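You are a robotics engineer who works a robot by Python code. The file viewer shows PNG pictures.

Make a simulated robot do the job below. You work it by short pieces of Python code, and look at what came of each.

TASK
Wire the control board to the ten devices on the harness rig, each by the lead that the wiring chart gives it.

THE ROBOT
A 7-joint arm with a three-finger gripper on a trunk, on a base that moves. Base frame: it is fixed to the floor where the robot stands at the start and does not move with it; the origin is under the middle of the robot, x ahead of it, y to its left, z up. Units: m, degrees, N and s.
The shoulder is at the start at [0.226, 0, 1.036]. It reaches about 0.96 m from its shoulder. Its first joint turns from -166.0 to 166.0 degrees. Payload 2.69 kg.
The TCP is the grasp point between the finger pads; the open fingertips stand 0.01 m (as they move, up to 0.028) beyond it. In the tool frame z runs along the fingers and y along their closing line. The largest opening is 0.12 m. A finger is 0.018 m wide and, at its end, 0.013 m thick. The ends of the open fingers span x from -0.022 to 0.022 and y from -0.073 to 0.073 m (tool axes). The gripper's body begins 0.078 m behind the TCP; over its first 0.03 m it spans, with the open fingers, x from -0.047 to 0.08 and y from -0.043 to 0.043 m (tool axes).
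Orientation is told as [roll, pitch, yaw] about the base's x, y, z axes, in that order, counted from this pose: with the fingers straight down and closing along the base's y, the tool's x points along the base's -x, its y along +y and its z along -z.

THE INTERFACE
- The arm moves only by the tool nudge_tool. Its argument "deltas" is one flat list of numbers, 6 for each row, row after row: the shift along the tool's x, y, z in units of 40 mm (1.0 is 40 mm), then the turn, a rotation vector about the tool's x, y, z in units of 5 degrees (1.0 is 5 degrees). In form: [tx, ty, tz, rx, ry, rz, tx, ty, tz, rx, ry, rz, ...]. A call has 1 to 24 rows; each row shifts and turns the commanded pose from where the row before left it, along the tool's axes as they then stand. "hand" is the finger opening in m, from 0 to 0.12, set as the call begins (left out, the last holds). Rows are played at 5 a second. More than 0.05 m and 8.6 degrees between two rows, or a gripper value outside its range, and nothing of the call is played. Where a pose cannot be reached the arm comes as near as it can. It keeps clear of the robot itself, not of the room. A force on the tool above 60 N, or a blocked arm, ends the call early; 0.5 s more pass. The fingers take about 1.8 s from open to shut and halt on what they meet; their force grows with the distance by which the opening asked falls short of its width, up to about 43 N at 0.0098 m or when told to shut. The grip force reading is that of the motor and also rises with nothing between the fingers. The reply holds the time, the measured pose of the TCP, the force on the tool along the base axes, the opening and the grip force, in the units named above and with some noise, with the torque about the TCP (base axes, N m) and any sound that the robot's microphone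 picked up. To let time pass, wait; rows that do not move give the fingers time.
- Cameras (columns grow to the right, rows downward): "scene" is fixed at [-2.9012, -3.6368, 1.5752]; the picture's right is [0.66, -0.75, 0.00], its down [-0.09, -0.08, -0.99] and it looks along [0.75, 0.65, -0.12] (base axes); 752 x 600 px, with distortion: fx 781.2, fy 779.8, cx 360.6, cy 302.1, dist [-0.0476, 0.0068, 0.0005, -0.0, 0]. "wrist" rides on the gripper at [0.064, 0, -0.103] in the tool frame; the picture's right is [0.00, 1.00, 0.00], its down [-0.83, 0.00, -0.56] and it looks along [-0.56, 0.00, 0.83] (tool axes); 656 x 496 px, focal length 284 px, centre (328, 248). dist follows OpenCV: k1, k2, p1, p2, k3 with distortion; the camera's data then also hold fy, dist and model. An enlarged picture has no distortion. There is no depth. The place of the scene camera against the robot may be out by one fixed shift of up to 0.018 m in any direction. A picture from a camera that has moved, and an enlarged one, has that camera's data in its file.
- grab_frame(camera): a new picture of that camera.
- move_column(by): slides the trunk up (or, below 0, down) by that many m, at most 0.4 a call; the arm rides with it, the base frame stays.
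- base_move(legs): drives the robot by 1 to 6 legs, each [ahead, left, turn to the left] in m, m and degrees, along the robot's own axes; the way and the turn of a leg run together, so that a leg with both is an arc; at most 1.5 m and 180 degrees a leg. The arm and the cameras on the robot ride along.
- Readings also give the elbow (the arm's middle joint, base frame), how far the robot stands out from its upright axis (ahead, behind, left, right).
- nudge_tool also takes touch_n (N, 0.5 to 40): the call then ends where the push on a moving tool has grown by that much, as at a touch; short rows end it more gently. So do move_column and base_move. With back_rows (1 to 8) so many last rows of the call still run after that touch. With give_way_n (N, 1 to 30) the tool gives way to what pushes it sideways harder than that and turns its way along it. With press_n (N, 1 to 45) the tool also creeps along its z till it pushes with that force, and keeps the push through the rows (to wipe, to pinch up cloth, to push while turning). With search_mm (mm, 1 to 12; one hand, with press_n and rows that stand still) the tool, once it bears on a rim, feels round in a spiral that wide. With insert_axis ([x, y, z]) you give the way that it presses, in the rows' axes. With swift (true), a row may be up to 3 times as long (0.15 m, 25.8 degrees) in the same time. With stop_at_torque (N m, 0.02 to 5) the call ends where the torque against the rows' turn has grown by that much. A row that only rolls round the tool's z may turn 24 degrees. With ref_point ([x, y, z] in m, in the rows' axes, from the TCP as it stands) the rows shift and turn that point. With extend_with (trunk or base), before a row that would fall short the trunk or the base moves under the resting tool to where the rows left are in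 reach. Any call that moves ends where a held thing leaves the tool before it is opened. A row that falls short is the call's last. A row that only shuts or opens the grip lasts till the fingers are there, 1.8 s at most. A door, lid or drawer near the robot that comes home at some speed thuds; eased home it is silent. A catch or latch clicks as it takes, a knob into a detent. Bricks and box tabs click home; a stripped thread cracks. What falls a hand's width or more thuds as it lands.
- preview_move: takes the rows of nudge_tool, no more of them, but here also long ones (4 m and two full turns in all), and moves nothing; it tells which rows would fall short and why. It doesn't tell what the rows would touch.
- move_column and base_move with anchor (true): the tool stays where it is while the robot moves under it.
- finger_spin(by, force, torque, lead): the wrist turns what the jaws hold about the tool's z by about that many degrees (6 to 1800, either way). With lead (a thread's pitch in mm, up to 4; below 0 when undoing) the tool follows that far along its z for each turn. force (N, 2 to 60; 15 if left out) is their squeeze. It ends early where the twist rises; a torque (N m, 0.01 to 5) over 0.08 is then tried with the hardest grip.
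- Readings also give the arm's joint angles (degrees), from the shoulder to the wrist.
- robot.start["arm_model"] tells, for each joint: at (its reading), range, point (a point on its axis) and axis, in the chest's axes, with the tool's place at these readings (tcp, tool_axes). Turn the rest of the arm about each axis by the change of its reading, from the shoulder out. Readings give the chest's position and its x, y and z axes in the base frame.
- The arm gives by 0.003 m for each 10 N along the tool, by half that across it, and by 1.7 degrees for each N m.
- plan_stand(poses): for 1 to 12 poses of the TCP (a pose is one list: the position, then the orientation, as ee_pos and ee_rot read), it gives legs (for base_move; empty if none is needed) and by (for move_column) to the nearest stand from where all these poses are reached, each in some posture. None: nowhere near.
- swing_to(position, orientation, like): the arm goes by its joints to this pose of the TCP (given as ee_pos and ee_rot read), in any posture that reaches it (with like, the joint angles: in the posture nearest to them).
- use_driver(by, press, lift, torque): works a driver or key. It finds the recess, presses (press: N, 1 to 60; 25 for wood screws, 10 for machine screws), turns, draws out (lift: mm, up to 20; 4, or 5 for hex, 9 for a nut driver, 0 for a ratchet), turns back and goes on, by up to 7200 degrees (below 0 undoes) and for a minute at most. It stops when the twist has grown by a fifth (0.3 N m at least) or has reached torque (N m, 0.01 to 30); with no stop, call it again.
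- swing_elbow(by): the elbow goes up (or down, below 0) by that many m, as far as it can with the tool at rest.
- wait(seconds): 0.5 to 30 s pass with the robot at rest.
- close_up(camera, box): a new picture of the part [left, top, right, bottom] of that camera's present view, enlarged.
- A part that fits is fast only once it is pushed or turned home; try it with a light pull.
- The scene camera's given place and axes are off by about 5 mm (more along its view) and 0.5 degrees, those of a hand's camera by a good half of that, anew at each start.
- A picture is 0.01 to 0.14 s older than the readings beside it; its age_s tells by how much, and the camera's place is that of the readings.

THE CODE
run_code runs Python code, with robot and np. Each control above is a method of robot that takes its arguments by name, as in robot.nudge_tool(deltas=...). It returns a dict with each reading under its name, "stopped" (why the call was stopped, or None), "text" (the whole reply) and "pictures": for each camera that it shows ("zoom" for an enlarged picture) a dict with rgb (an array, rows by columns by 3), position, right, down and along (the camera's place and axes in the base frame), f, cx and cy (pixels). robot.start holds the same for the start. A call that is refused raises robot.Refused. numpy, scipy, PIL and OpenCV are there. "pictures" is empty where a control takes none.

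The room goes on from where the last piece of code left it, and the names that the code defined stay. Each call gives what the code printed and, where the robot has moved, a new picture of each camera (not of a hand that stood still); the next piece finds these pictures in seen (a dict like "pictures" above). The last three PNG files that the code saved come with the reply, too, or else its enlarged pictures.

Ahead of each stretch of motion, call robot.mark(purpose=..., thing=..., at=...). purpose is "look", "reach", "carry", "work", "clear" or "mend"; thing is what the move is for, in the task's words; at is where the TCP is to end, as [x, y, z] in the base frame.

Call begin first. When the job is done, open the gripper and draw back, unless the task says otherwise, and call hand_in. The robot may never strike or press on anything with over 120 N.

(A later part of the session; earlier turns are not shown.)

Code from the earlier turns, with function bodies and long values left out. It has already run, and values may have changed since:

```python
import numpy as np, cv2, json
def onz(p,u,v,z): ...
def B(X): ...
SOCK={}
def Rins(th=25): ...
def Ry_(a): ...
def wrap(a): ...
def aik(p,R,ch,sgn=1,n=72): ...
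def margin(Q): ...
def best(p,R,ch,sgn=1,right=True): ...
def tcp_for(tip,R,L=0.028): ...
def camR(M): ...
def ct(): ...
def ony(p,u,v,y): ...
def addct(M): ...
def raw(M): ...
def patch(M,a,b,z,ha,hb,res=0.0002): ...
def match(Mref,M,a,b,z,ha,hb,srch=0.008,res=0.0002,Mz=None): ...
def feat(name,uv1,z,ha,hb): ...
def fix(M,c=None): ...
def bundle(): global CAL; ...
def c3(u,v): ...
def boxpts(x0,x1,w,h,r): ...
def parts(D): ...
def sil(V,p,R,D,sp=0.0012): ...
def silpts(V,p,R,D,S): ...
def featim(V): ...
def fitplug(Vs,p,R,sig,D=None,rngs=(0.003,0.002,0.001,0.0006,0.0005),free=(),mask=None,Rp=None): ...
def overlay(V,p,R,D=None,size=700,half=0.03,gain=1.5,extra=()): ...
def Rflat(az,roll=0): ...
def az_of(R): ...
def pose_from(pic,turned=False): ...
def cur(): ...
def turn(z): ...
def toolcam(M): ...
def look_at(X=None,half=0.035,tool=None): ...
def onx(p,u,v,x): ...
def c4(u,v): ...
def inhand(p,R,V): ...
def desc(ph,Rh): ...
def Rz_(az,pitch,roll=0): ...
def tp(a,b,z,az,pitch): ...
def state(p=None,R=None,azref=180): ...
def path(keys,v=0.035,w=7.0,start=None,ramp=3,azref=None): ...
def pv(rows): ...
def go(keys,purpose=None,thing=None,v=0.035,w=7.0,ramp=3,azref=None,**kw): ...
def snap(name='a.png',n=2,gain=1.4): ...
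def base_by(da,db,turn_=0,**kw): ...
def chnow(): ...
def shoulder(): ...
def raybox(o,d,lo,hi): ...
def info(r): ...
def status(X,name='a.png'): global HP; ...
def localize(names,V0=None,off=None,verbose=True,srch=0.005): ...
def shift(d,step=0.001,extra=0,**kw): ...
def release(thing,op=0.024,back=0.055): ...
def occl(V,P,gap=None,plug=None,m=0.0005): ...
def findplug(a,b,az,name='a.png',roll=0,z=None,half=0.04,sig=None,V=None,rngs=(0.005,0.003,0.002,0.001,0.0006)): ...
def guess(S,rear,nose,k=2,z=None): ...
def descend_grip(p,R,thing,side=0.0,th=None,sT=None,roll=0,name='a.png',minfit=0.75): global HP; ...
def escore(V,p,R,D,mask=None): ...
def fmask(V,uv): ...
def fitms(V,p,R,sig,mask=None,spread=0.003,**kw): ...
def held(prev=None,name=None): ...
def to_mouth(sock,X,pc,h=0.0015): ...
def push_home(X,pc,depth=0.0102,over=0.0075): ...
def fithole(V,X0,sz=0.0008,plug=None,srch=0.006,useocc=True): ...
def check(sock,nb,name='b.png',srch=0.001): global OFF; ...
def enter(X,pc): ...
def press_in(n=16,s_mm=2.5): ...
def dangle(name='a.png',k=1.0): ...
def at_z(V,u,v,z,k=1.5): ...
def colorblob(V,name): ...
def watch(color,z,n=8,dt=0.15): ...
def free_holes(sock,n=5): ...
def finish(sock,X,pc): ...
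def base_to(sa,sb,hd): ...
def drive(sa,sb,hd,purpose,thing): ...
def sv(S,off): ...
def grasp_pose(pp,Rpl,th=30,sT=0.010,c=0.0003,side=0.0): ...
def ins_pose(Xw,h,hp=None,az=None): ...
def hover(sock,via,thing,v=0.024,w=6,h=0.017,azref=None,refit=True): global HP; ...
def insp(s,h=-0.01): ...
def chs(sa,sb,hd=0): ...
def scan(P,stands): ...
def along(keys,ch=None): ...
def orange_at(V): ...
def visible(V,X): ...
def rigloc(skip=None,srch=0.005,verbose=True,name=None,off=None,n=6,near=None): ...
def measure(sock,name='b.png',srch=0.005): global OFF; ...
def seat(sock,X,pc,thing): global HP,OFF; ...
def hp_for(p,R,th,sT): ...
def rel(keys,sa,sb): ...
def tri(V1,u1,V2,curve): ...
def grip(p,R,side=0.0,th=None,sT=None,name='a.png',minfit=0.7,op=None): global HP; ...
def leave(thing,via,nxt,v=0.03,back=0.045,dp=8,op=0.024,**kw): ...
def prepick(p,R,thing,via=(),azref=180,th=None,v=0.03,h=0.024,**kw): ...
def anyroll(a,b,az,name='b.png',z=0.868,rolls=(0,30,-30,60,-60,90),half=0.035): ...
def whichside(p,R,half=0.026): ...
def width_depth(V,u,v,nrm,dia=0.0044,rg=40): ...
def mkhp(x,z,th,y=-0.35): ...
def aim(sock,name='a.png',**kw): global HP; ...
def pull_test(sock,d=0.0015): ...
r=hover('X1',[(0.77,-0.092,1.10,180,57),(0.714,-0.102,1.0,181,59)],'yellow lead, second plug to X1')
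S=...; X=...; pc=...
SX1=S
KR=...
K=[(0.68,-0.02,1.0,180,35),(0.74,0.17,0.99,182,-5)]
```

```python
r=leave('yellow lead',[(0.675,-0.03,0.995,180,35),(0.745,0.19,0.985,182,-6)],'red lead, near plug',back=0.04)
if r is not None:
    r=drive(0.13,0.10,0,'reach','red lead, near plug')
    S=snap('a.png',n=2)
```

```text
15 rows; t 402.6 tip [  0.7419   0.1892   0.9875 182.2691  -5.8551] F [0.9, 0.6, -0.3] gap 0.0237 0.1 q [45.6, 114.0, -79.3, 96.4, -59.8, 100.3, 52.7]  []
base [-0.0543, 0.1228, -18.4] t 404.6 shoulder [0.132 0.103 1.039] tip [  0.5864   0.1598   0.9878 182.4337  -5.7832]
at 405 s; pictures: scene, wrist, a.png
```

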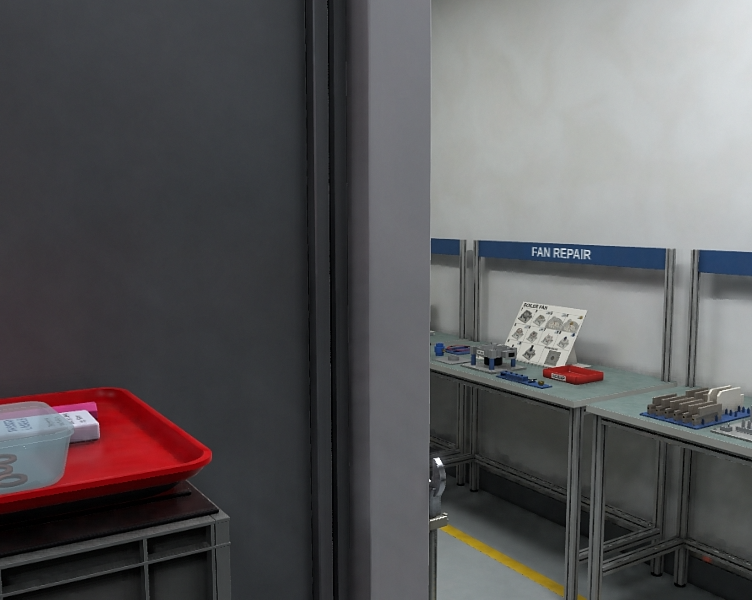

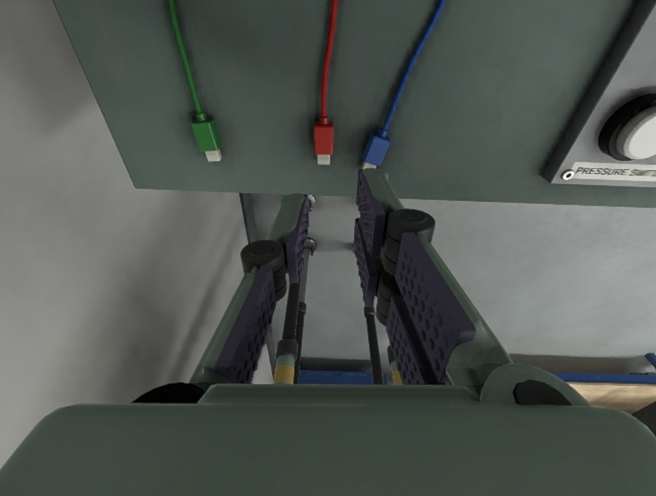

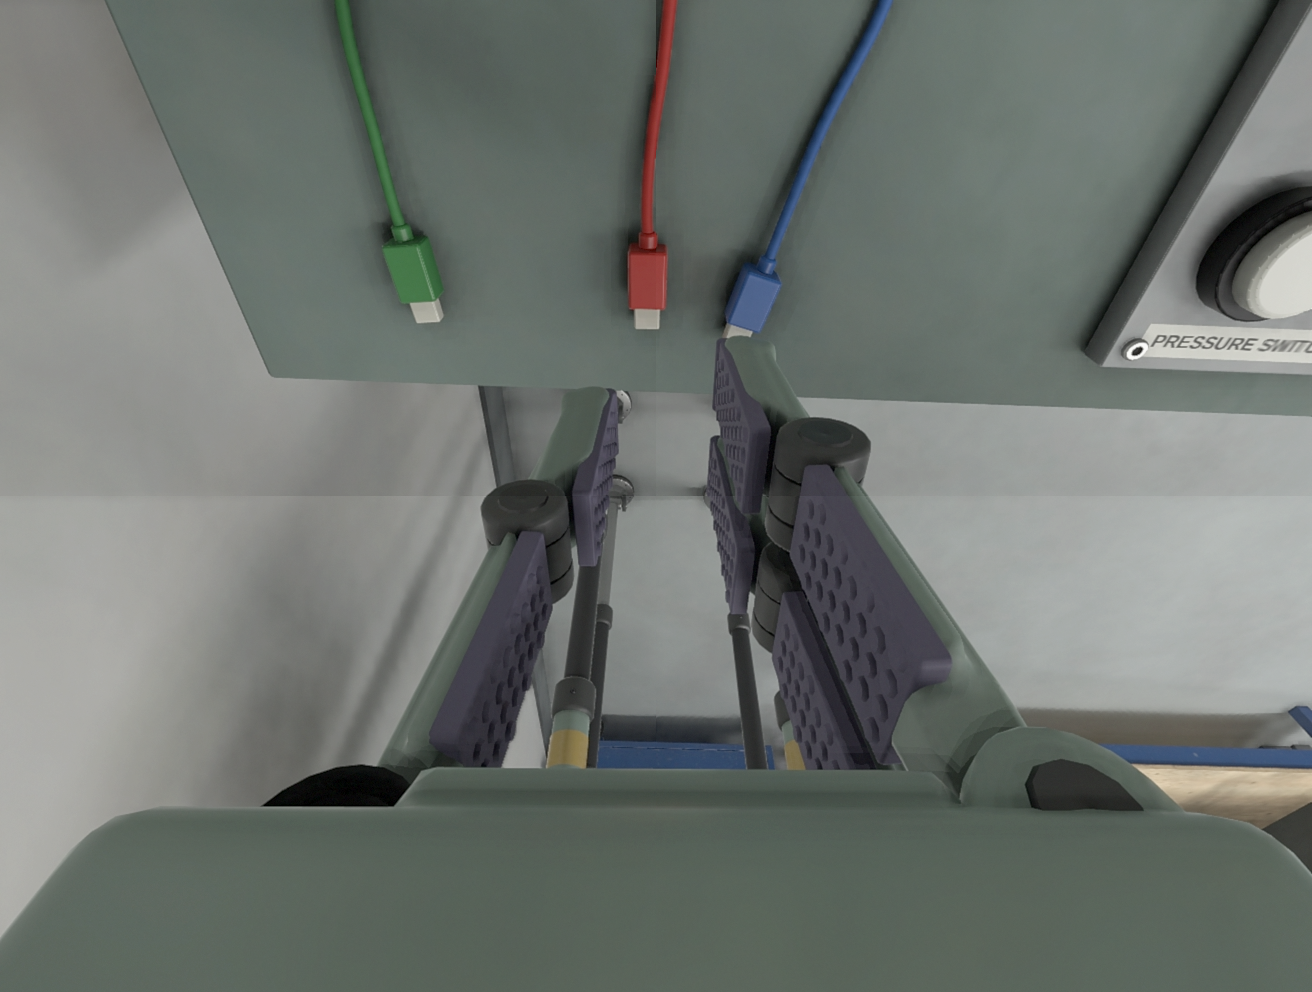

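```python
a,b,az=guess(S,(648,252),(647,322),k=1); print('blue',guess(S,(765,275),(738,335),k=1),'green',guess(S,(404,245),(428,315),k=1))
p,R,V=findplug(a,b,az,name='b.png')
r=prepick(p,R,'red lead, near plug')
if r is not None: print(grip(p,R))
```

```text
blue (np.float64(0.5869168203815704), np.float64(0.11720707548243159), np.float64(164.25294382790122)) green (np.float64(0.5911517879887848), np.float64(0.2672341995205527), np.float64(-172.59078832723685))
plug [0.5959 0.167  0.8699] az -178.4 up [-0.    0.01  1.  ] fit 1.0 69
6 rows; t 406.3 tip [  0.5858   0.1682   0.9003 181.939  -32.0373] F [0.0, -0.6, 0.1] gap 0.0237 0.0 q [31.5, 105.2, -96.2, 77.1, -51.4, 110.8, 45.9]  []
to go [  0.8  -0.9 -28.4] turn 0.2 fit 0.97 0.97 plug [0.5976 0.1677 0.8677] up [-0.  0.  1.]
 F [0.15, 0.08, -0.15]
left: along 1.0 across -0.8 z -0.4 1.0 0.95 {'pos': [10.8, -0.8, 27.6], 'theta': np.float64(31.4), 'yaw': np.float64(0.3), 'roll': np.float64(0.3)}
({'time_s': 409.6, 'wrist_force': [0.6, 0.4, -0.3], 'mean force': [0.0, -0.23, 0.03], 'moment': [0.05, 0.01, -0.02], 'finger_gap': 0.0162, 'grip_force': 43.3}, [])
in hand {'pos': [10.3, -0.4, 28.7], 'theta': np.float64(31.1), 'yaw': np.float64(0.9), 'roll': np.float64(-0.6)} 0.88 0.93
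True
at 410 s; pictures: scene, wrist, b.png, a.png
```

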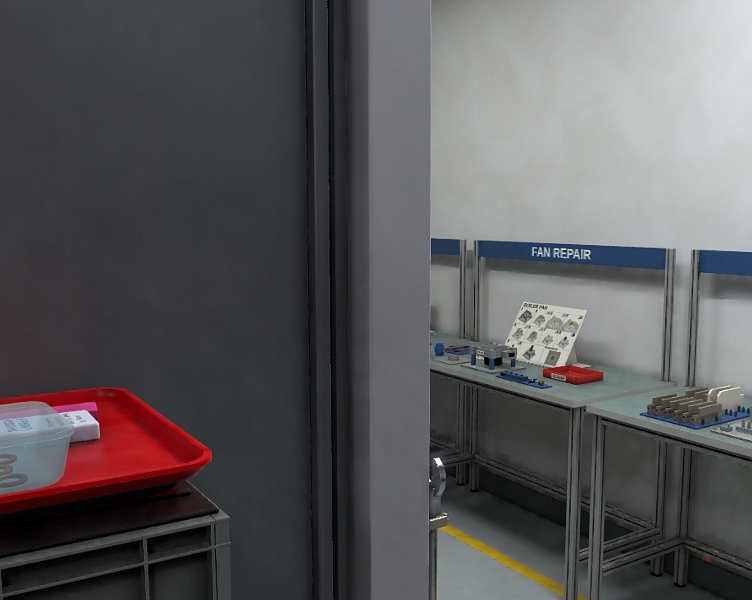

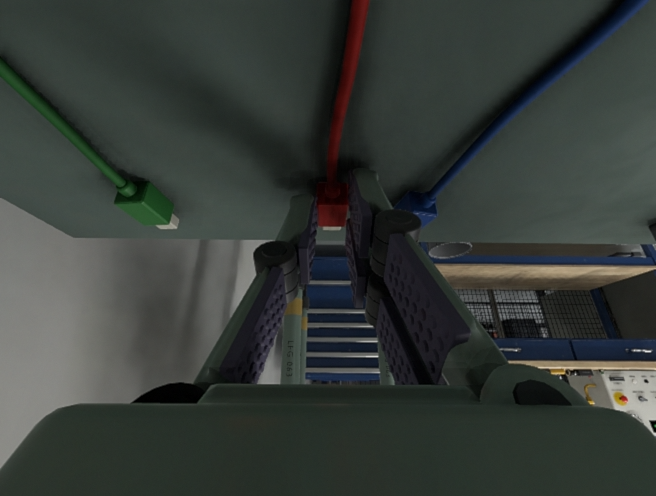

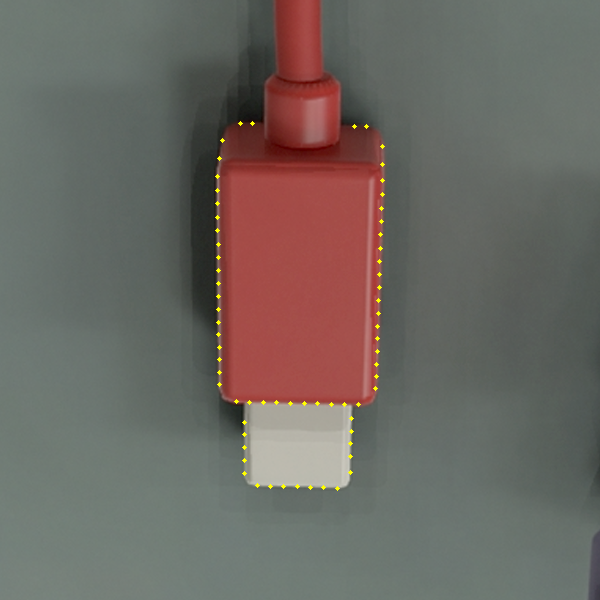

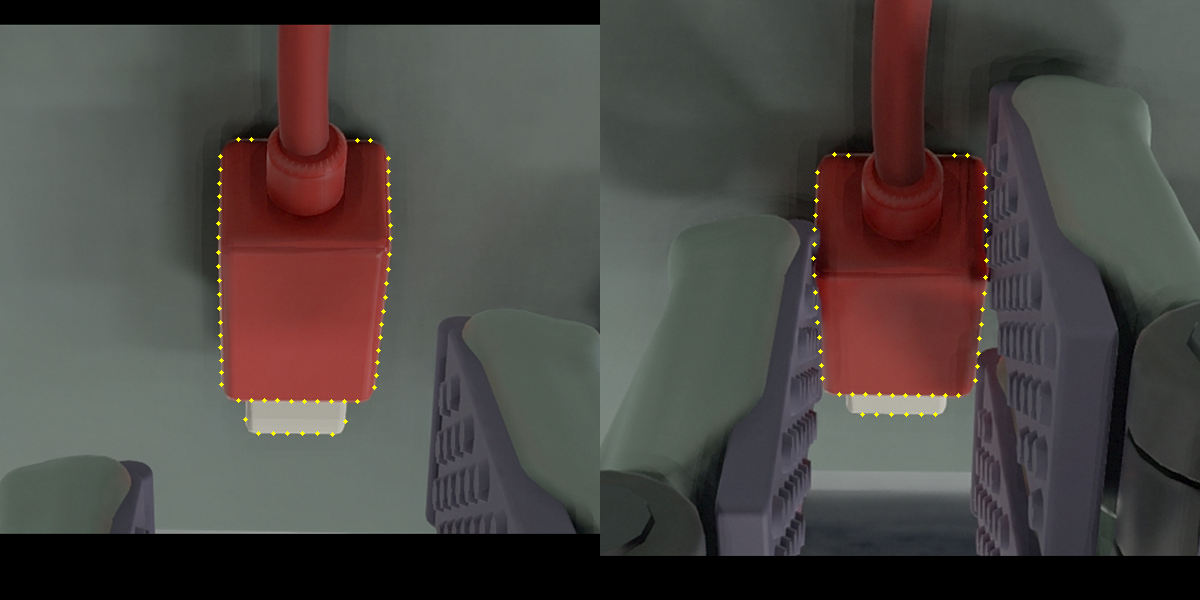

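```python
K=[(0.595,0.168,0.92,182,-24),(0.66,0.165,1.05,182,20),(0.73,0.162,1.18,181,50),(0.715,0.15,1.27,180,57),(0.62,0.09,1.275,180,56),(0.55,0.05,1.245,180,53)]
r=go(K,'carry','red lead to X2',v=0.026,w=6,azref=180)
if r is not None: S=snap('a.png',n=2); V=dangle('b.png')
```

```text
29 rows; t 416.4 tip [  0.5478   0.0499   1.242  180.3146  52.7699] F [-0.4, -0.2, -0.5] gap 0.0162 42.6 q [73.7, 107.8, -31.1, 119.6, -86.8, 98.4, 53.3]  []
at 420 s; pictures: scene, wrist, a.png, b.png
```

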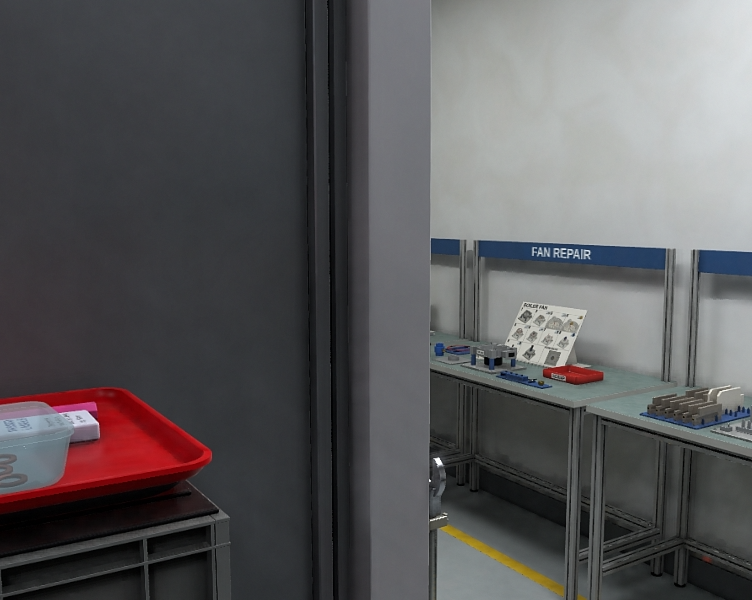

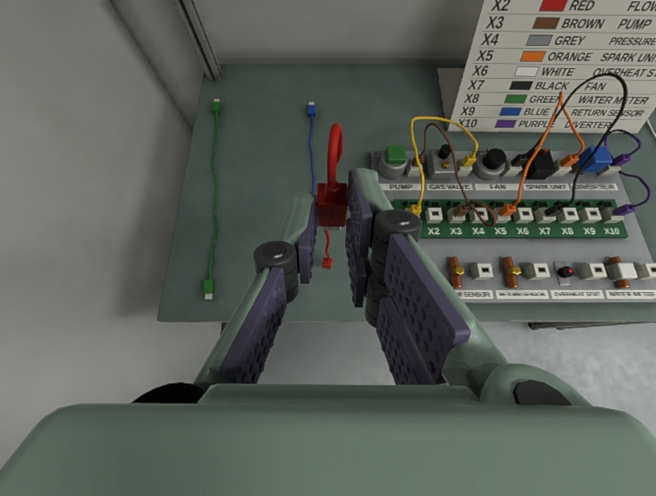

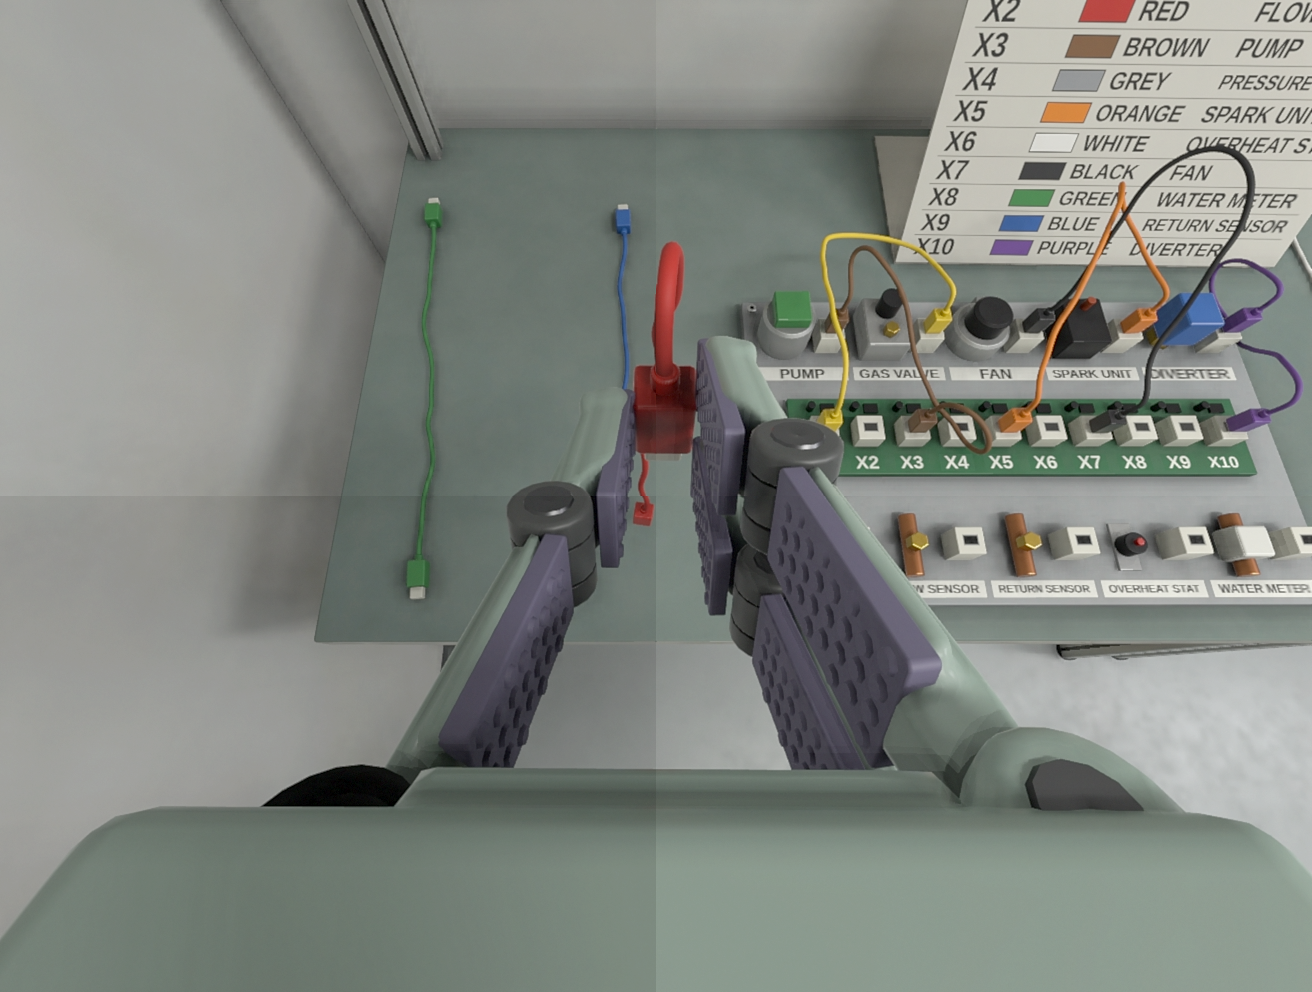

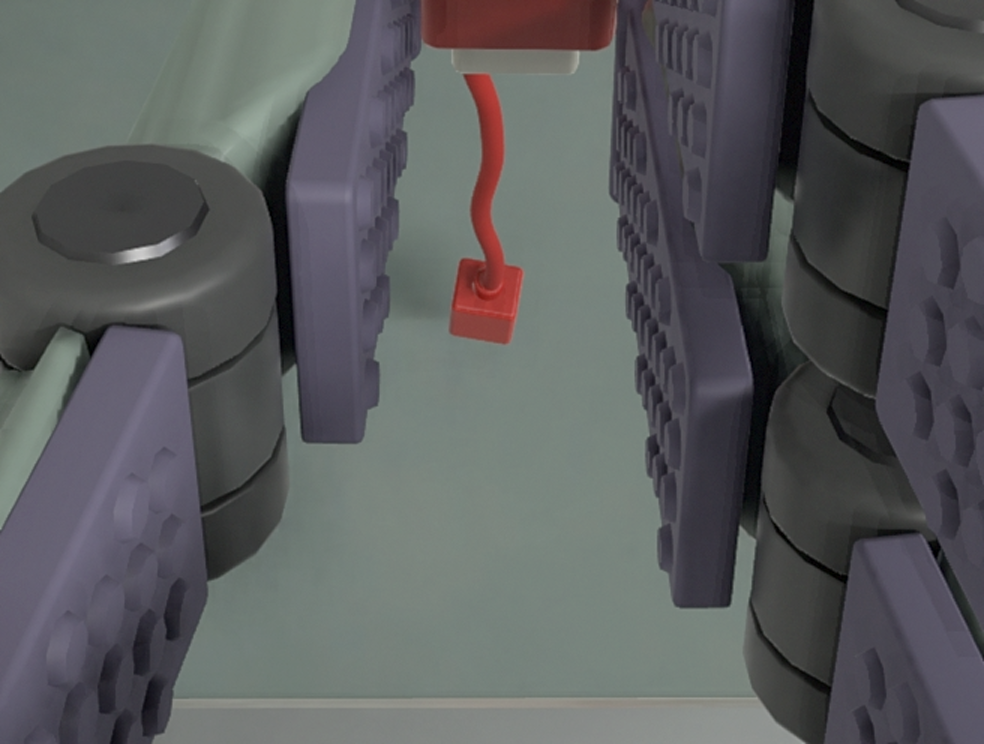

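```python
print(at_z(V,484,325,0.90))
OFF=np.array([0.0,-0.001,-0.001])
K=[(0.545,0.055,1.215,180,53),(0.595,0.058,1.15,180,54),(0.63,0.025,1.09,180,55),(0.64,-0.06,1.035,180,57),(0.665,-0.132,0.99,181,58)]
r=hover('X2',K,'red lead to X2',v=0.02)
if r is not None:
    S=snap('a.png',n=2)
    X,pc=measure('X2',srch=0.006)
```

```text
[0.613 0.052 0.9  ]
in hand {'pos': [9.9, -0.2, 29.7], 'theta': np.float64(30.6), 'yaw': np.float64(0.5), 'roll': np.float64(-0.4)} 0.98 0.86
25 rows; t 425.8 tip [  0.7138  -0.1448   0.945  180.9597  59.4714] F [1.0, -0.2, 0.4] gap 0.0162 42.9 q [87.6, 69.1, -69.4, 116.7, -122.3, 61.1, 21.9]  []
offset mm [ 0.2 -2.3 -1.2] sd/0.1mm [0.08 0.11 0.13] [('X4', 0.82, 0.39), ('PUMP', 0.92, 0.12), ('X5', 1.0, 0.36), ('GAS VALVE', 1.0, 0.49), ('X6', 1.0, 0.26)]
in hand {'pos': [10.0, -0.2, 29.6], 'theta': np.float64(30.8), 'yaw': np.float64(0.5), 'roll': np.float64(-0.1)} 0.9 | hole [ 0.7175 -0.1455  0.8998] vs map [ 0.5 -1.6 -1.2] fit 1.0 | nose-hole mm [ 2.9  0.7 19.6] axis [ 0.004 -0.01  -1.   ]
at 426 s; pictures: scene, wrist, a.png, b.png
```

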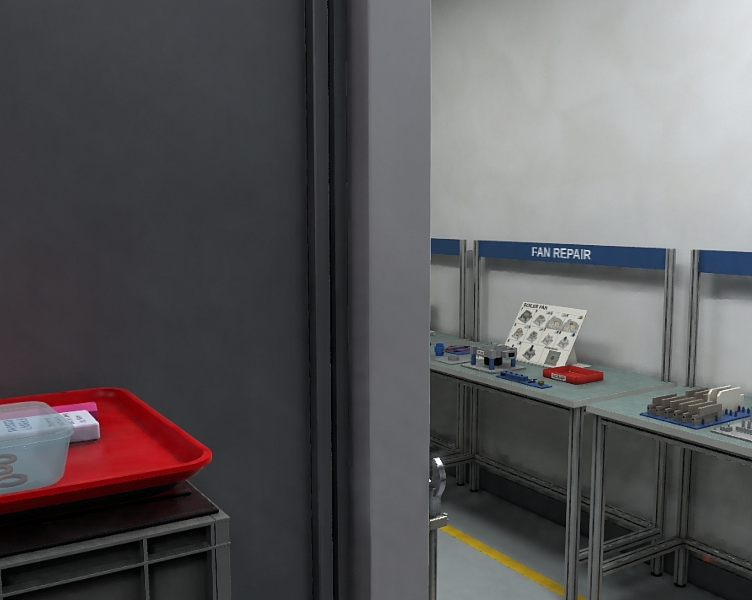

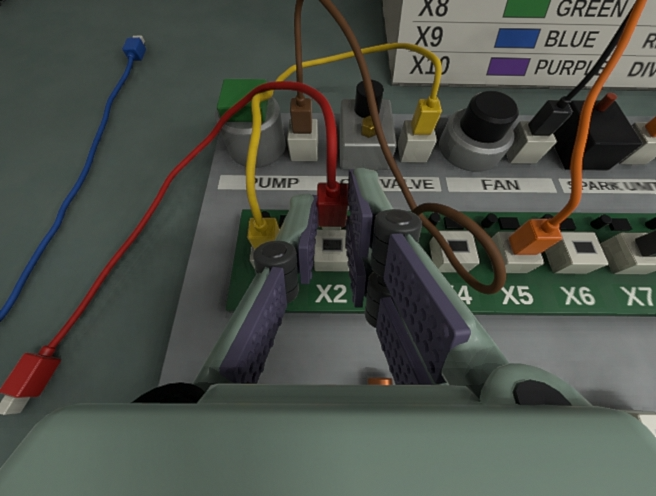

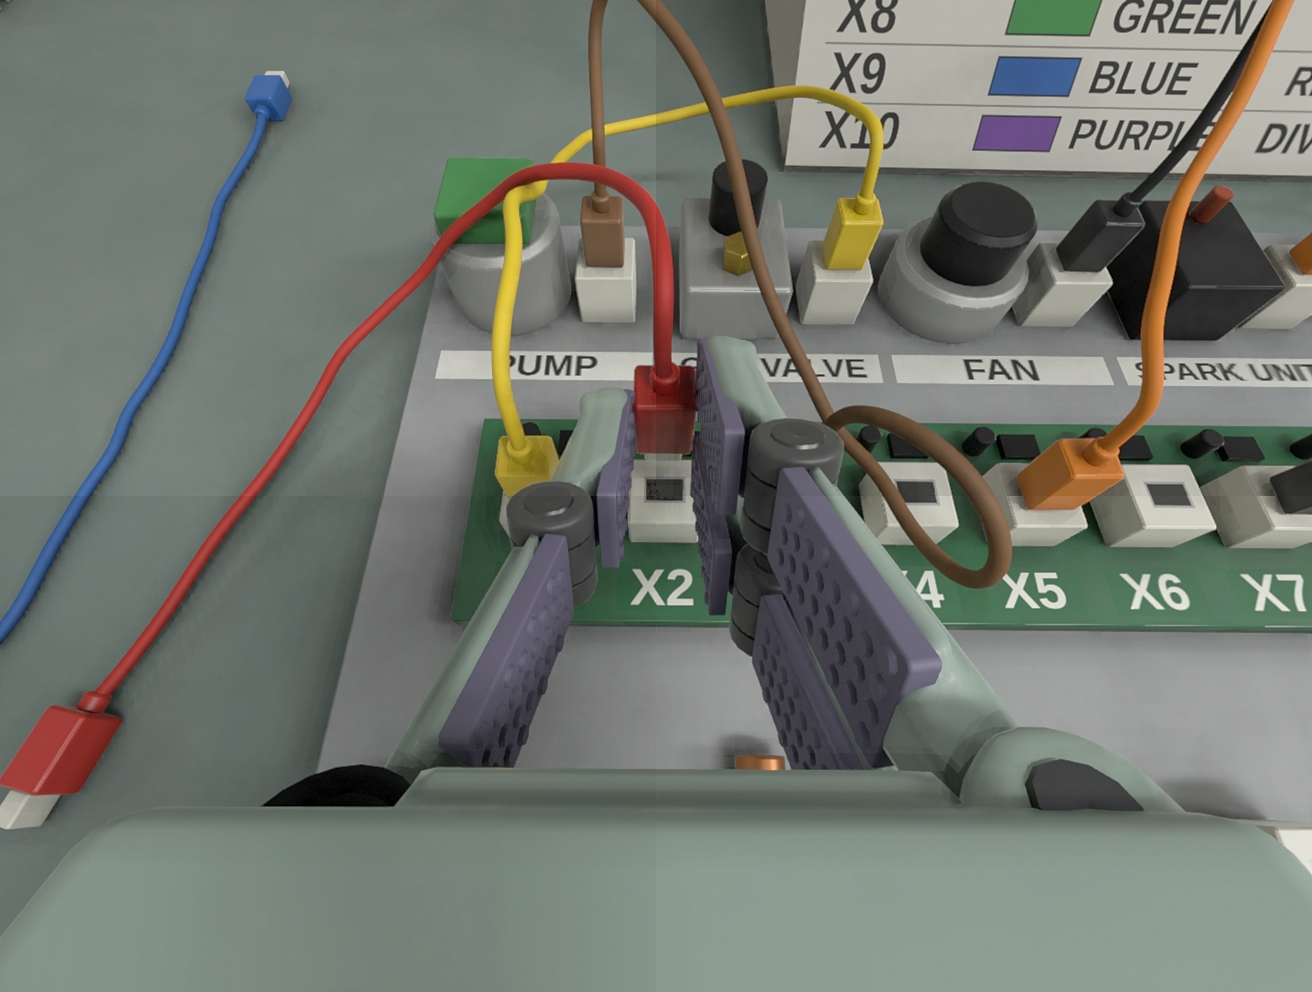

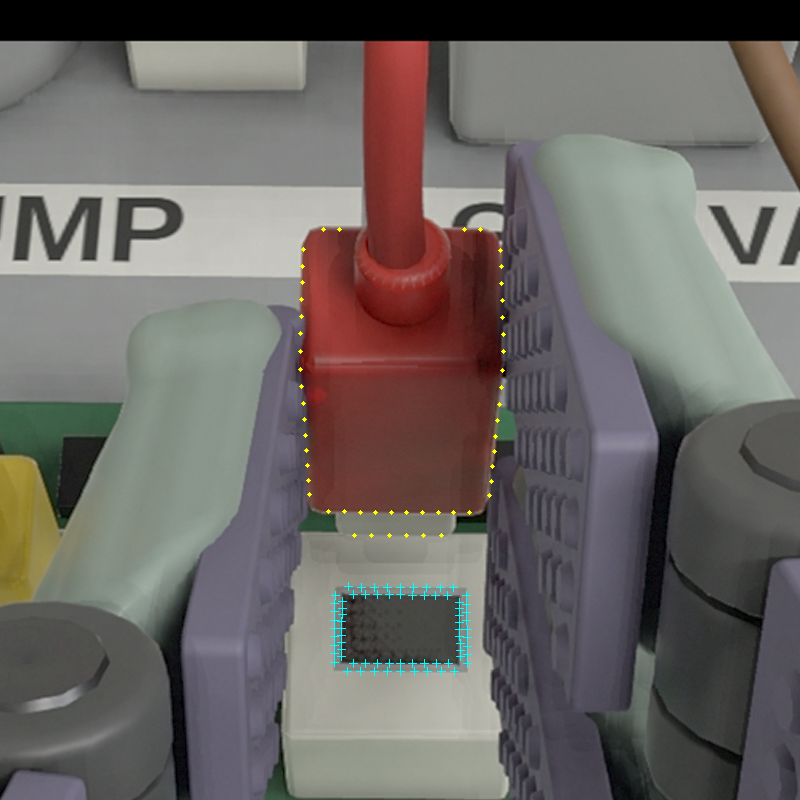

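```python
SX2=S
print(seat('X2',X,pc,'red lead into X2'))
```

```text
offset mm [ 0.9 -2.3 -2.3] sd/0.1mm [0.08 0.11 0.12] [('X4', 0.68, 0.43), ('PUMP', 0.79, 0.22), ('X5', 1.0, 0.41), ('GAS VALVE', 1.0, 0.49), ('X6', 1.0, 0.27)]
in hand {'pos': [10.0, -0.2, 29.7], 'theta': np.float64(30.4), 'yaw': np.float64(0.3), 'roll': np.float64(0.2)} 0.91 | hole [ 0.7182 -0.1454  0.8987] vs map [ 1.1 -1.6 -2.3] fit 0.56 | nose-hole mm [-0.4  0.2  4.2] axis [-0.01  -0.002 -1.   ]
mouth F [0.0, 0.7, 0.1] 
({'time_s': 431.8, 'wrist_force': [-1.1, 1.5, 3.0], 'mean force': [0.03, 0.4, 7.88], 'moment': [0.01, 0.07, -0.02], 'finger_gap': 0.0162, 'grip_force': 42.8, 'stopped': 'stopped in row 3: it sank and bears again, or is held from two sides; the commanded pose is now the measured one'}, ['the tool went since the first touch: [-0.0016, 0.0003, -0.0082]', 'heard: snap', 'stopped in row 3: it sank and bears again, or is held from two sides; the commanded pose is now the measured one']) moved [ -1.3   0.7 -10.6]
pull: force [-2.06, 1.94, -5.55] gap 0.0162 []
SEATED X2
True
at 433 s; pictures: scene, wrist, b.png, c.png
```

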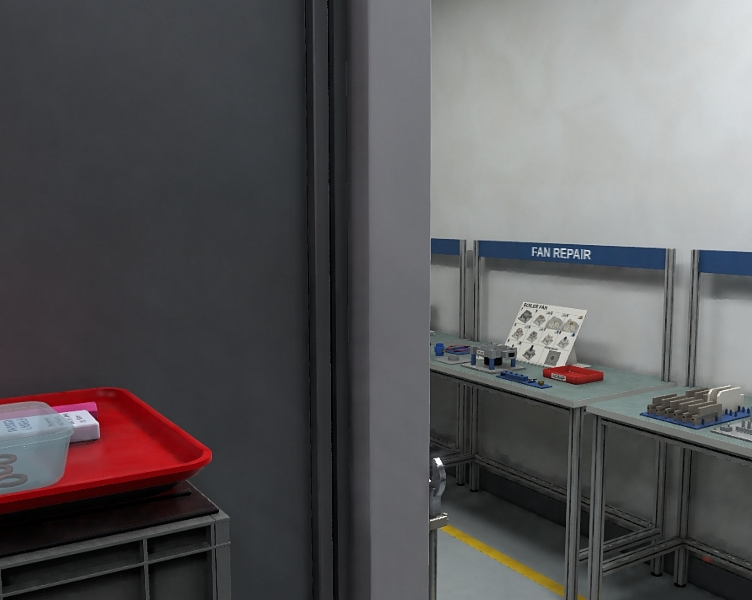

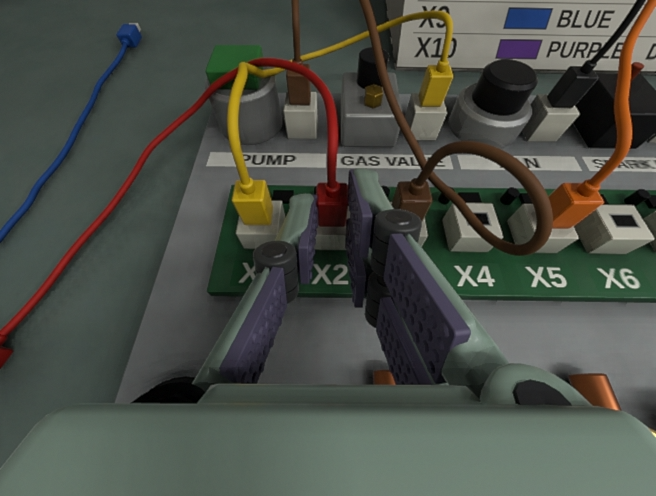

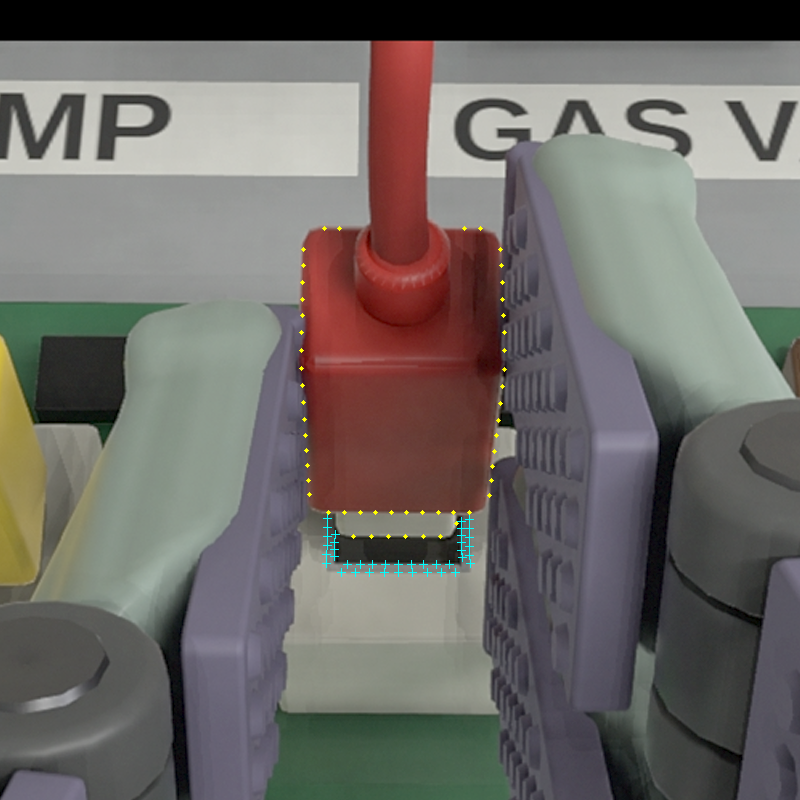

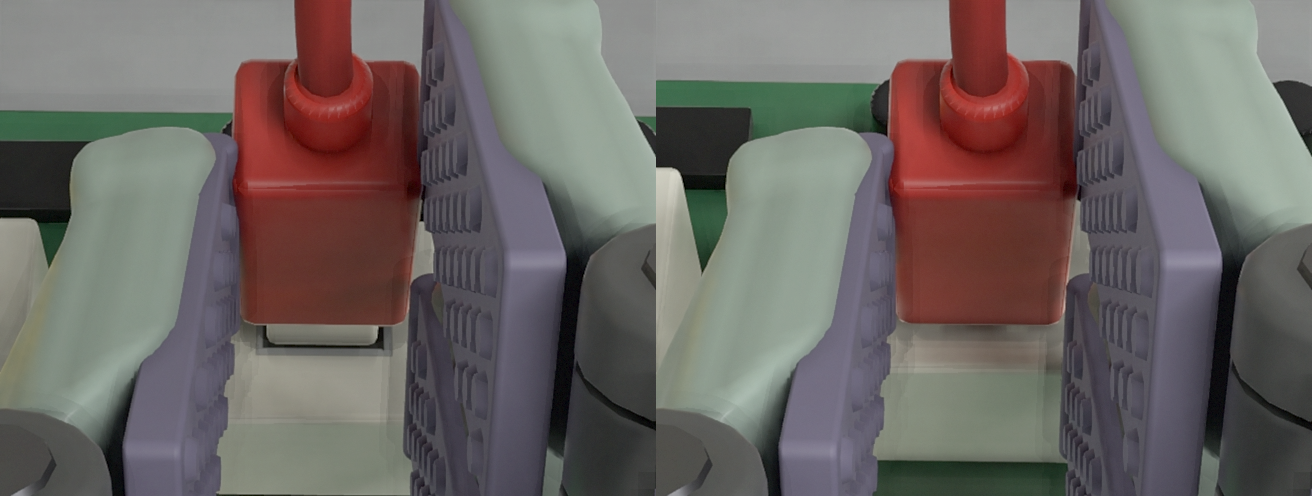

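```python
SX2b=snap('a.png',n=2)
PP={'white':tp(0.61,-0.672,0.873,182,-32),'grey':tp(0.61,-0.73,0.873,180,-32),'X6':insp('X6',-0.012),'X6h':insp('X6',0.03),'lay':tp(0.55,-0.6,1.24,180,53),'lay2':tp(0.64,-0.42,1.03,180,57)}
scan(PP,[(0.17,-0.4,0),(0.15,-0.42,0),(0.13,-0.45,0),(0.16,-0.35,0),(0.15,-0.5,0)])
leg=[(935,440),(900,428),(880,420)]
low=[(850,435),(880,478),(905,520),(935,555),(965,578),(990,580),(1005,555)]
for u in ((990,435),(1020,470),(1050,505),(1080,533),(1110,552),(1150,560)): print(u,tri(SX1,u,SX2,low))
up=[(835,418),(870,412),(910,425),(950,455),(985,500),(1003,545)]
for u in ((1000,398),(1040,391),(1090,403),(1140,435),(1180,480)): print(u,tri(SX1,u,SX2,up))
```

```text
(0.17, -0.4, 0) [('white', 3, [56, 109, -111, 66, -62, 112, 3]), ('grey', 3, [54, 109, -117, 56, -62, 112, -6]), ('X6', 10, [54, 102, -93, 137, -144, 77, 95]), ('X6h', 11, [55, 101, -85, 136, -138, 80, 89]), ('lay', 16, [91, 97, -28, 115, -81, 96, 31]), ('lay2', 2, [83, 106, -64, 145, -114, 70, 76])]
(0.15, -0.42, 0) [('white', 2, [51, 111, -115, 63, -58, 111, 3]), ('grey', 3, [49, 110, -122, 52, -58, 111, -7]), ('X6', 15, [49, 97, -91, 132, -145, 80, 91]), ('X6h', 15, [50, 96, -83, 132, -140, 84, 85]), ('lay', 15, [87, 98, -28, 115, -84, 97, 34]), ('lay2', 5, [77, 107, -67, 142, -116, 72, 78])]
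(0.13, -0.45, 0) [('white', 3, [46, 109, -115, 60, -58, 112, 5]), ('grey', 3, [44, 110, -125, 50, -54, 111, -5]), ('X6', 17, [43, 96, -91, 127, -145, 82, 90]), ('X6h', 20, [43, 90, -81, 127, -143, 88, 81]), ('lay', 14, [80, 99, -29, 115, -88, 99, 38]), ('lay2', 9, [67, 103, -68, 138, -120, 80, 78])]
(0.16, -0.35, 0) [('white', 2, [53, 109, -117, 55, -63, 113, -7]), ('grey', 4, [46, 109, -135, 38, -54, 111, -21]), ('X6', 10, [63, 99, -92, 137, -145, 71, 88]), ('X6h', 11, [64, 102, -85, 136, -137, 72, 85]), ('lay', 17, [93, 96, -30, 109, -82, 94, 23]), ('lay2', 5, [92, 106, -66, 142, -112, 61, 67])]
(0.15, -0.5, 0) [('white', 3, [49, 110, -110, 72, -56, 110, 15]), ('grey', 2, [51, 111, -114, 65, -57, 110, 7]), ('X6', 18, [35, 94, -90, 127, -146, 89, 92]), ('X6h', 20, [35, 93, -83, 126, -142, 92, 87]), ('lay', 11, [78, 102, -27, 120, -86, 101, 47]), ('lay2', 7, [58, 104, -67, 140, -120, 89, 85])]
(990, 435) (array([ 0.724, -0.207,  0.915]), np.float64(0.1))
(1020, 470) (array([ 0.711, -0.211,  0.918]), np.float64(0.2))
(1050, 505) (array([ 0.698, -0.214,  0.921]), np.float64(0.1))
(1080, 533) (array([ 0.688, -0.218,  0.923]), np.float64(0.0))
(1110, 552) (array([ 0.682, -0.222,  0.926]), np.float64(0.0))
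(1150, 560) (array([ 0.678, -0.227,  0.931]), np.float64(0.3))
(1000, 398) (array([ 0.739, -0.214,  0.914]), np.float64(0.0))
(1040, 391) (array([ 0.714, -0.198,  0.951]), np.float64(0.0))
(1090, 403) (array([ 0.705, -0.202,  0.958]), np.float64(0.1))
(1140, 435) (array([ 0.695, -0.208,  0.961]), np.float64(0.1))
(1180, 480) (array([ 0.685, -0.213,  0.961]), np.float64(0.1))
at 433 s; pictures: a.png
```

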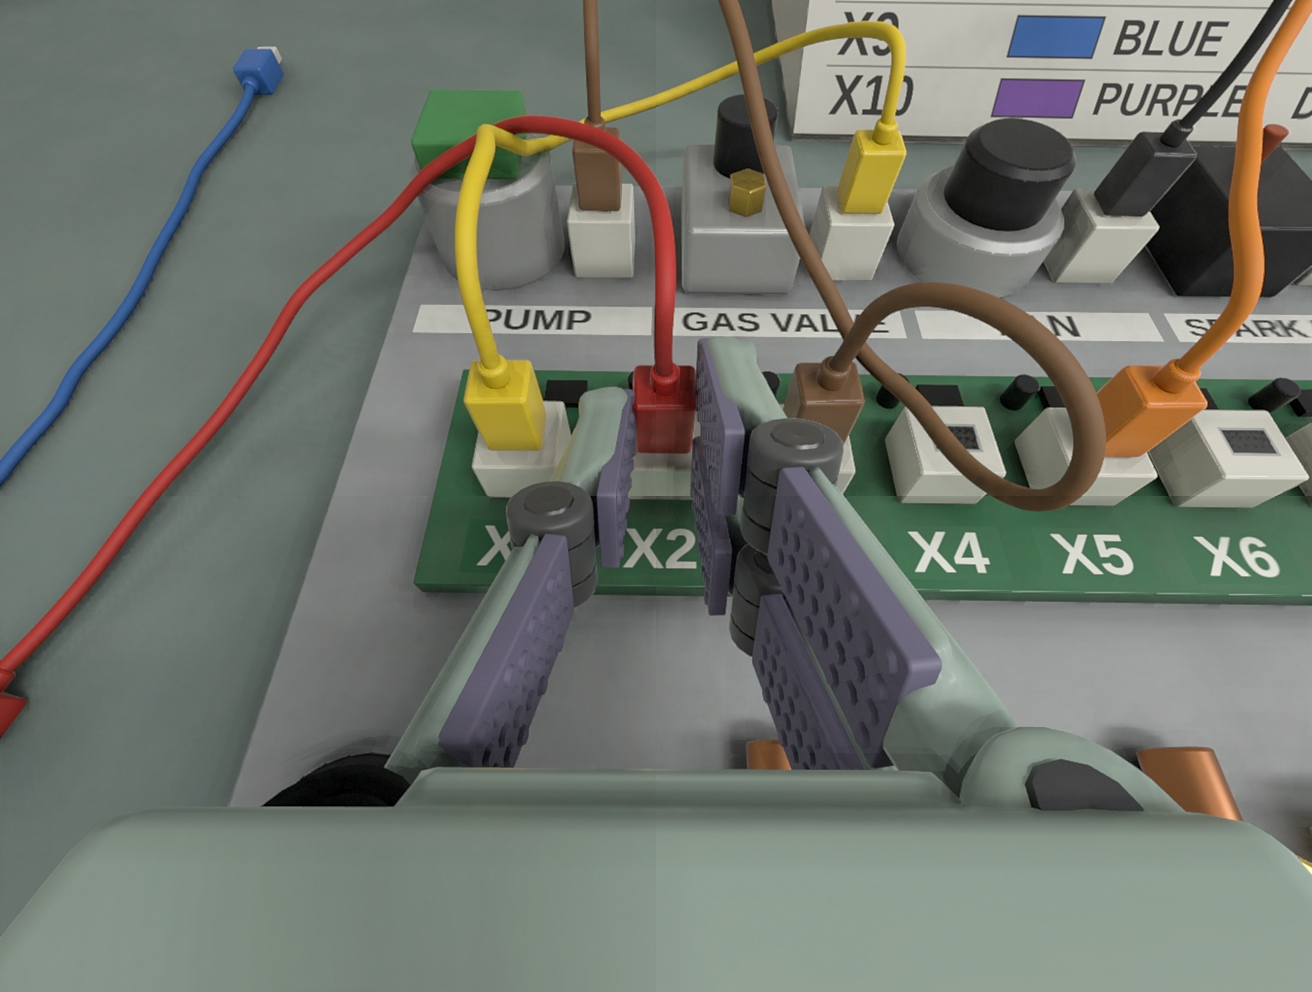

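```python
def synth(key,V0=SX2b):
    p0,R0_=V0['pose']; p,R=tp(*key); M=R@R0_.T; V=dict(V0)
    V['position']=p+M@(V0['position']-p0)
    for k in('right','down','along'): V[k]=M@V0[k]
    return V
V1=synth((0.7433,-0.5986,1.0038,175.28,-9.30)); V2=synth((0.8059,0.0061,0.9709,148.23,-7.74))
print('bin foot',[B(onz(V1,u,v,0)).round(2) for u,v in((662,620),(720,620),(692,605))])
print('bin rim',tri(V1,(695,693),V2,[(1216,620),(1217,622)]), tri(V1,(657,693),V2,[(1160,630),(1215,593),(1275,610)]))
print('blue cabinet foot',[B(onz(V1,u,v,0)).round(2) for u,v in((618,708),)],'far bench leg',[B(onz(V1,u,v,0)).round(2) for u,v in((1148,652),)])
```

```text
bin foot [array([-0.79, -0.5 ,  0.  ]), array([-0.8, -0.7,  0. ]), array([-0.71, -0.6 ,  0.  ])]
bin rim (array([-0.788, -0.599,  0.266]), np.float64(1.8)) (array([-0.32 , -0.518,  0.507]), np.float64(8.0))
blue cabinet foot [array([-1.39, -0.28,  0.  ])] far bench leg [array([-1.11, -2.24,  0.  ])]
at 433 s; pictures: none, as the robot has not moved
```

```python
r=leave('red lead',[(0.625,-0.143,0.985,181,28),(0.60,-0.14,0.99,181,-4)],'white lead, near plug',back=0.04,op=0.023)
if r is not None:
    r=drive(0.14,-0.43,0,'reach','white lead, near plug')
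    S=snap('a.png',n=2)
```

```text
12 rows; t 438.2 tip [  0.6018  -0.1402   0.9897 180.9922  -3.8563] F [0.4, 0.1, 0.6] gap 0.0226 0.0 q [69.9, 109.2, -79.3, 82.5, -70.7, 106.2, 15.5]  []
base [-0.2179, -0.368, -17.8] t 442.6 shoulder [ 0.135 -0.416  1.037] tip [  0.6092  -0.6543   0.9901 181.4719  -3.8812]
at 443 s; pictures: scene, wrist, a.png
```

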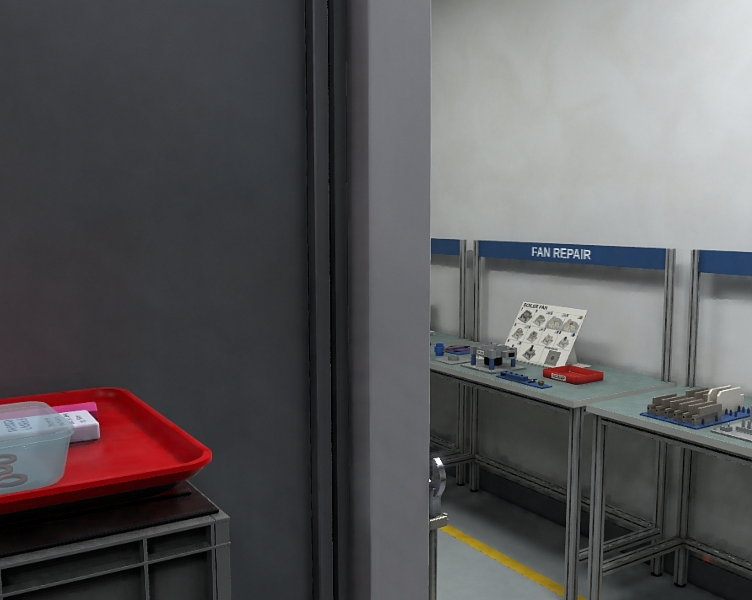

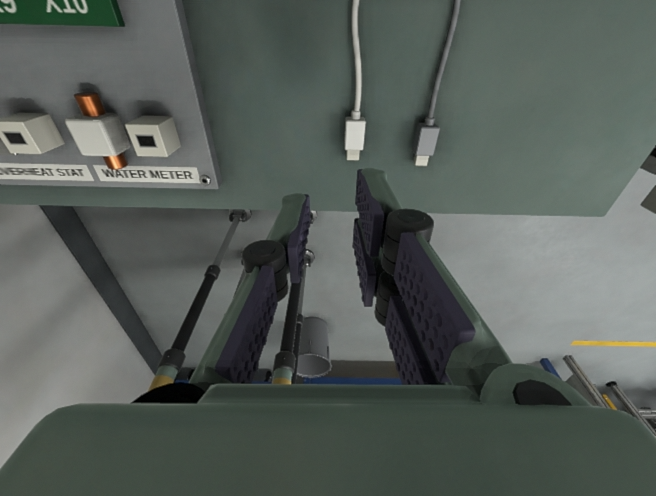

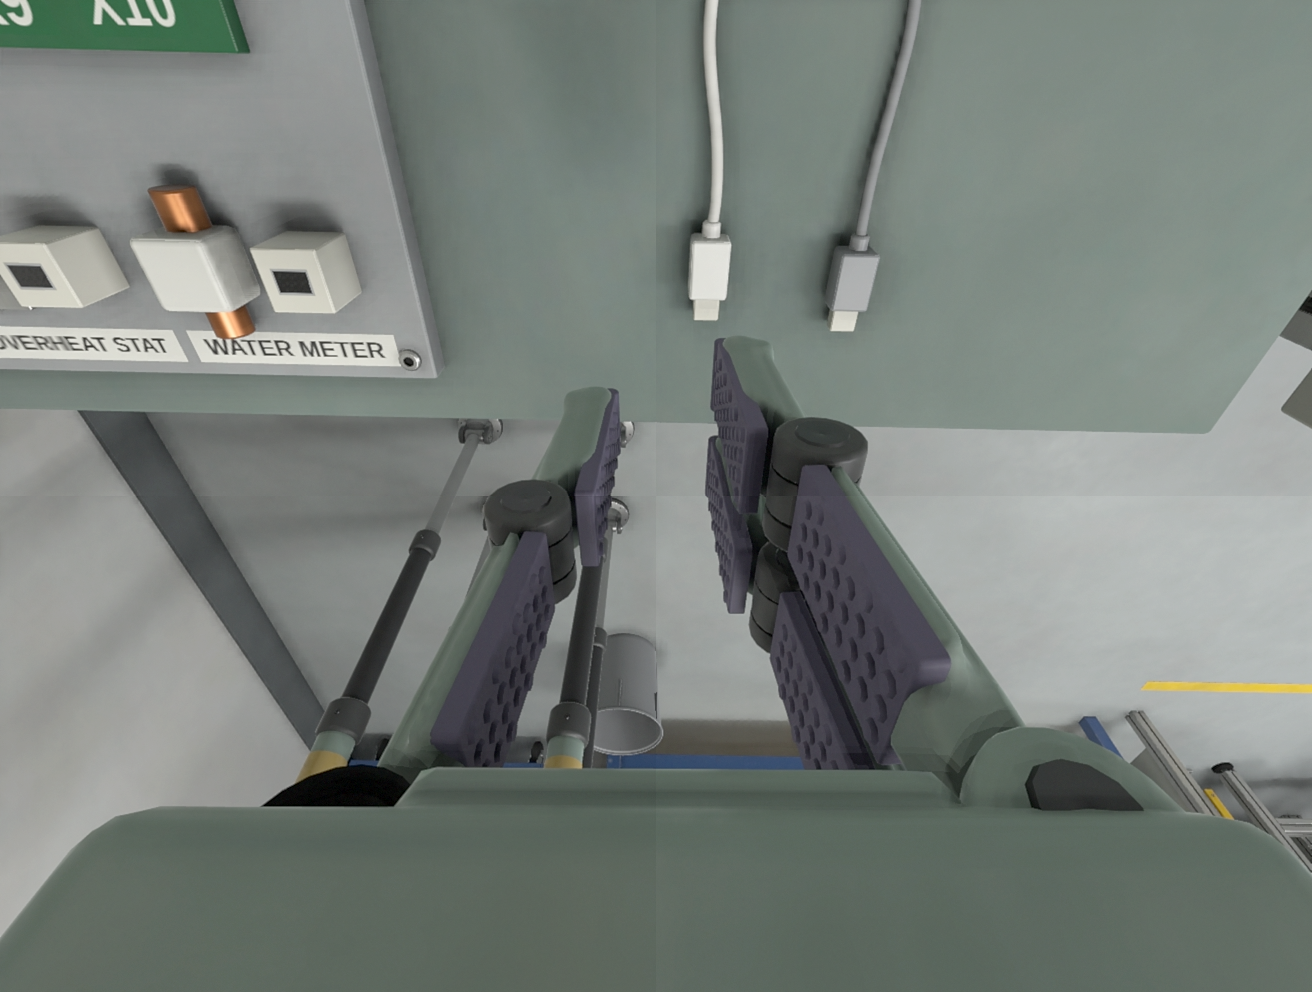

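```python
a,b,az=guess(S,(711,242),(706,314),k=1); GREY=guess(S,(858,257),(842,325),k=1); print('grey',GREY)
o=rigloc(None,near=SOCK['WATER METER'],srch=0.008)
p,R,V=findplug(a,b,az,name='b.png')
r=prepick(p,R,'white lead, near plug',hand=0.026)
if r is not None: print(grip(p,R))
```

```text
grey (np.float64(0.6209631984331769), np.float64(-0.7352357606993178), np.float64(-179.8383945729344))
too few ['WATER METER']
plug [ 0.6266 -0.6729  0.8687] az -179.2 up [-0.   -0.02  1.  ] fit 0.97 70
7 rows; t 444.6 tip [  0.6178  -0.6734   0.9031 180.597  -31.8016] F [0.7, 0.1, 0.6] gap 0.026 0.0 q [45.3, 110.8, -117.6, 51.6, -57.6, 114.9, -1.5]  []
to go [ -0.1   0.8 -28.4] turn 0.4 fit 1.0 0.97 plug [ 0.6287 -0.6723  0.8706] up [-0.  0.  1.]
 F [-0.15, 0.23, 2.62]
left: along -0.9 across 0.6 z 0.5 1.0 0.91 {'pos': [12.2, 0.5, 25.7], 'theta': np.float64(32.2), 'yaw': np.float64(-0.3), 'roll': np.float64(0.2)}
({'time_s': 447.8, 'wrist_force': [0.2, -1.0, 1.5], 'mean force': [-0.29, -0.77, 2.35], 'moment': [-0.11, 0.01, 0.0], 'finger_gap': 0.0163, 'grip_force': 41.2}, [])
in hand {'pos': [11.3, -0.3, 26.9], 'theta': np.float64(31.4), 'yaw': np.float64(0.2), 'roll': np.float64(-0.0)} 0.96 0.91
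True
at 448 s; pictures: scene, wrist, b.png, a.png
```

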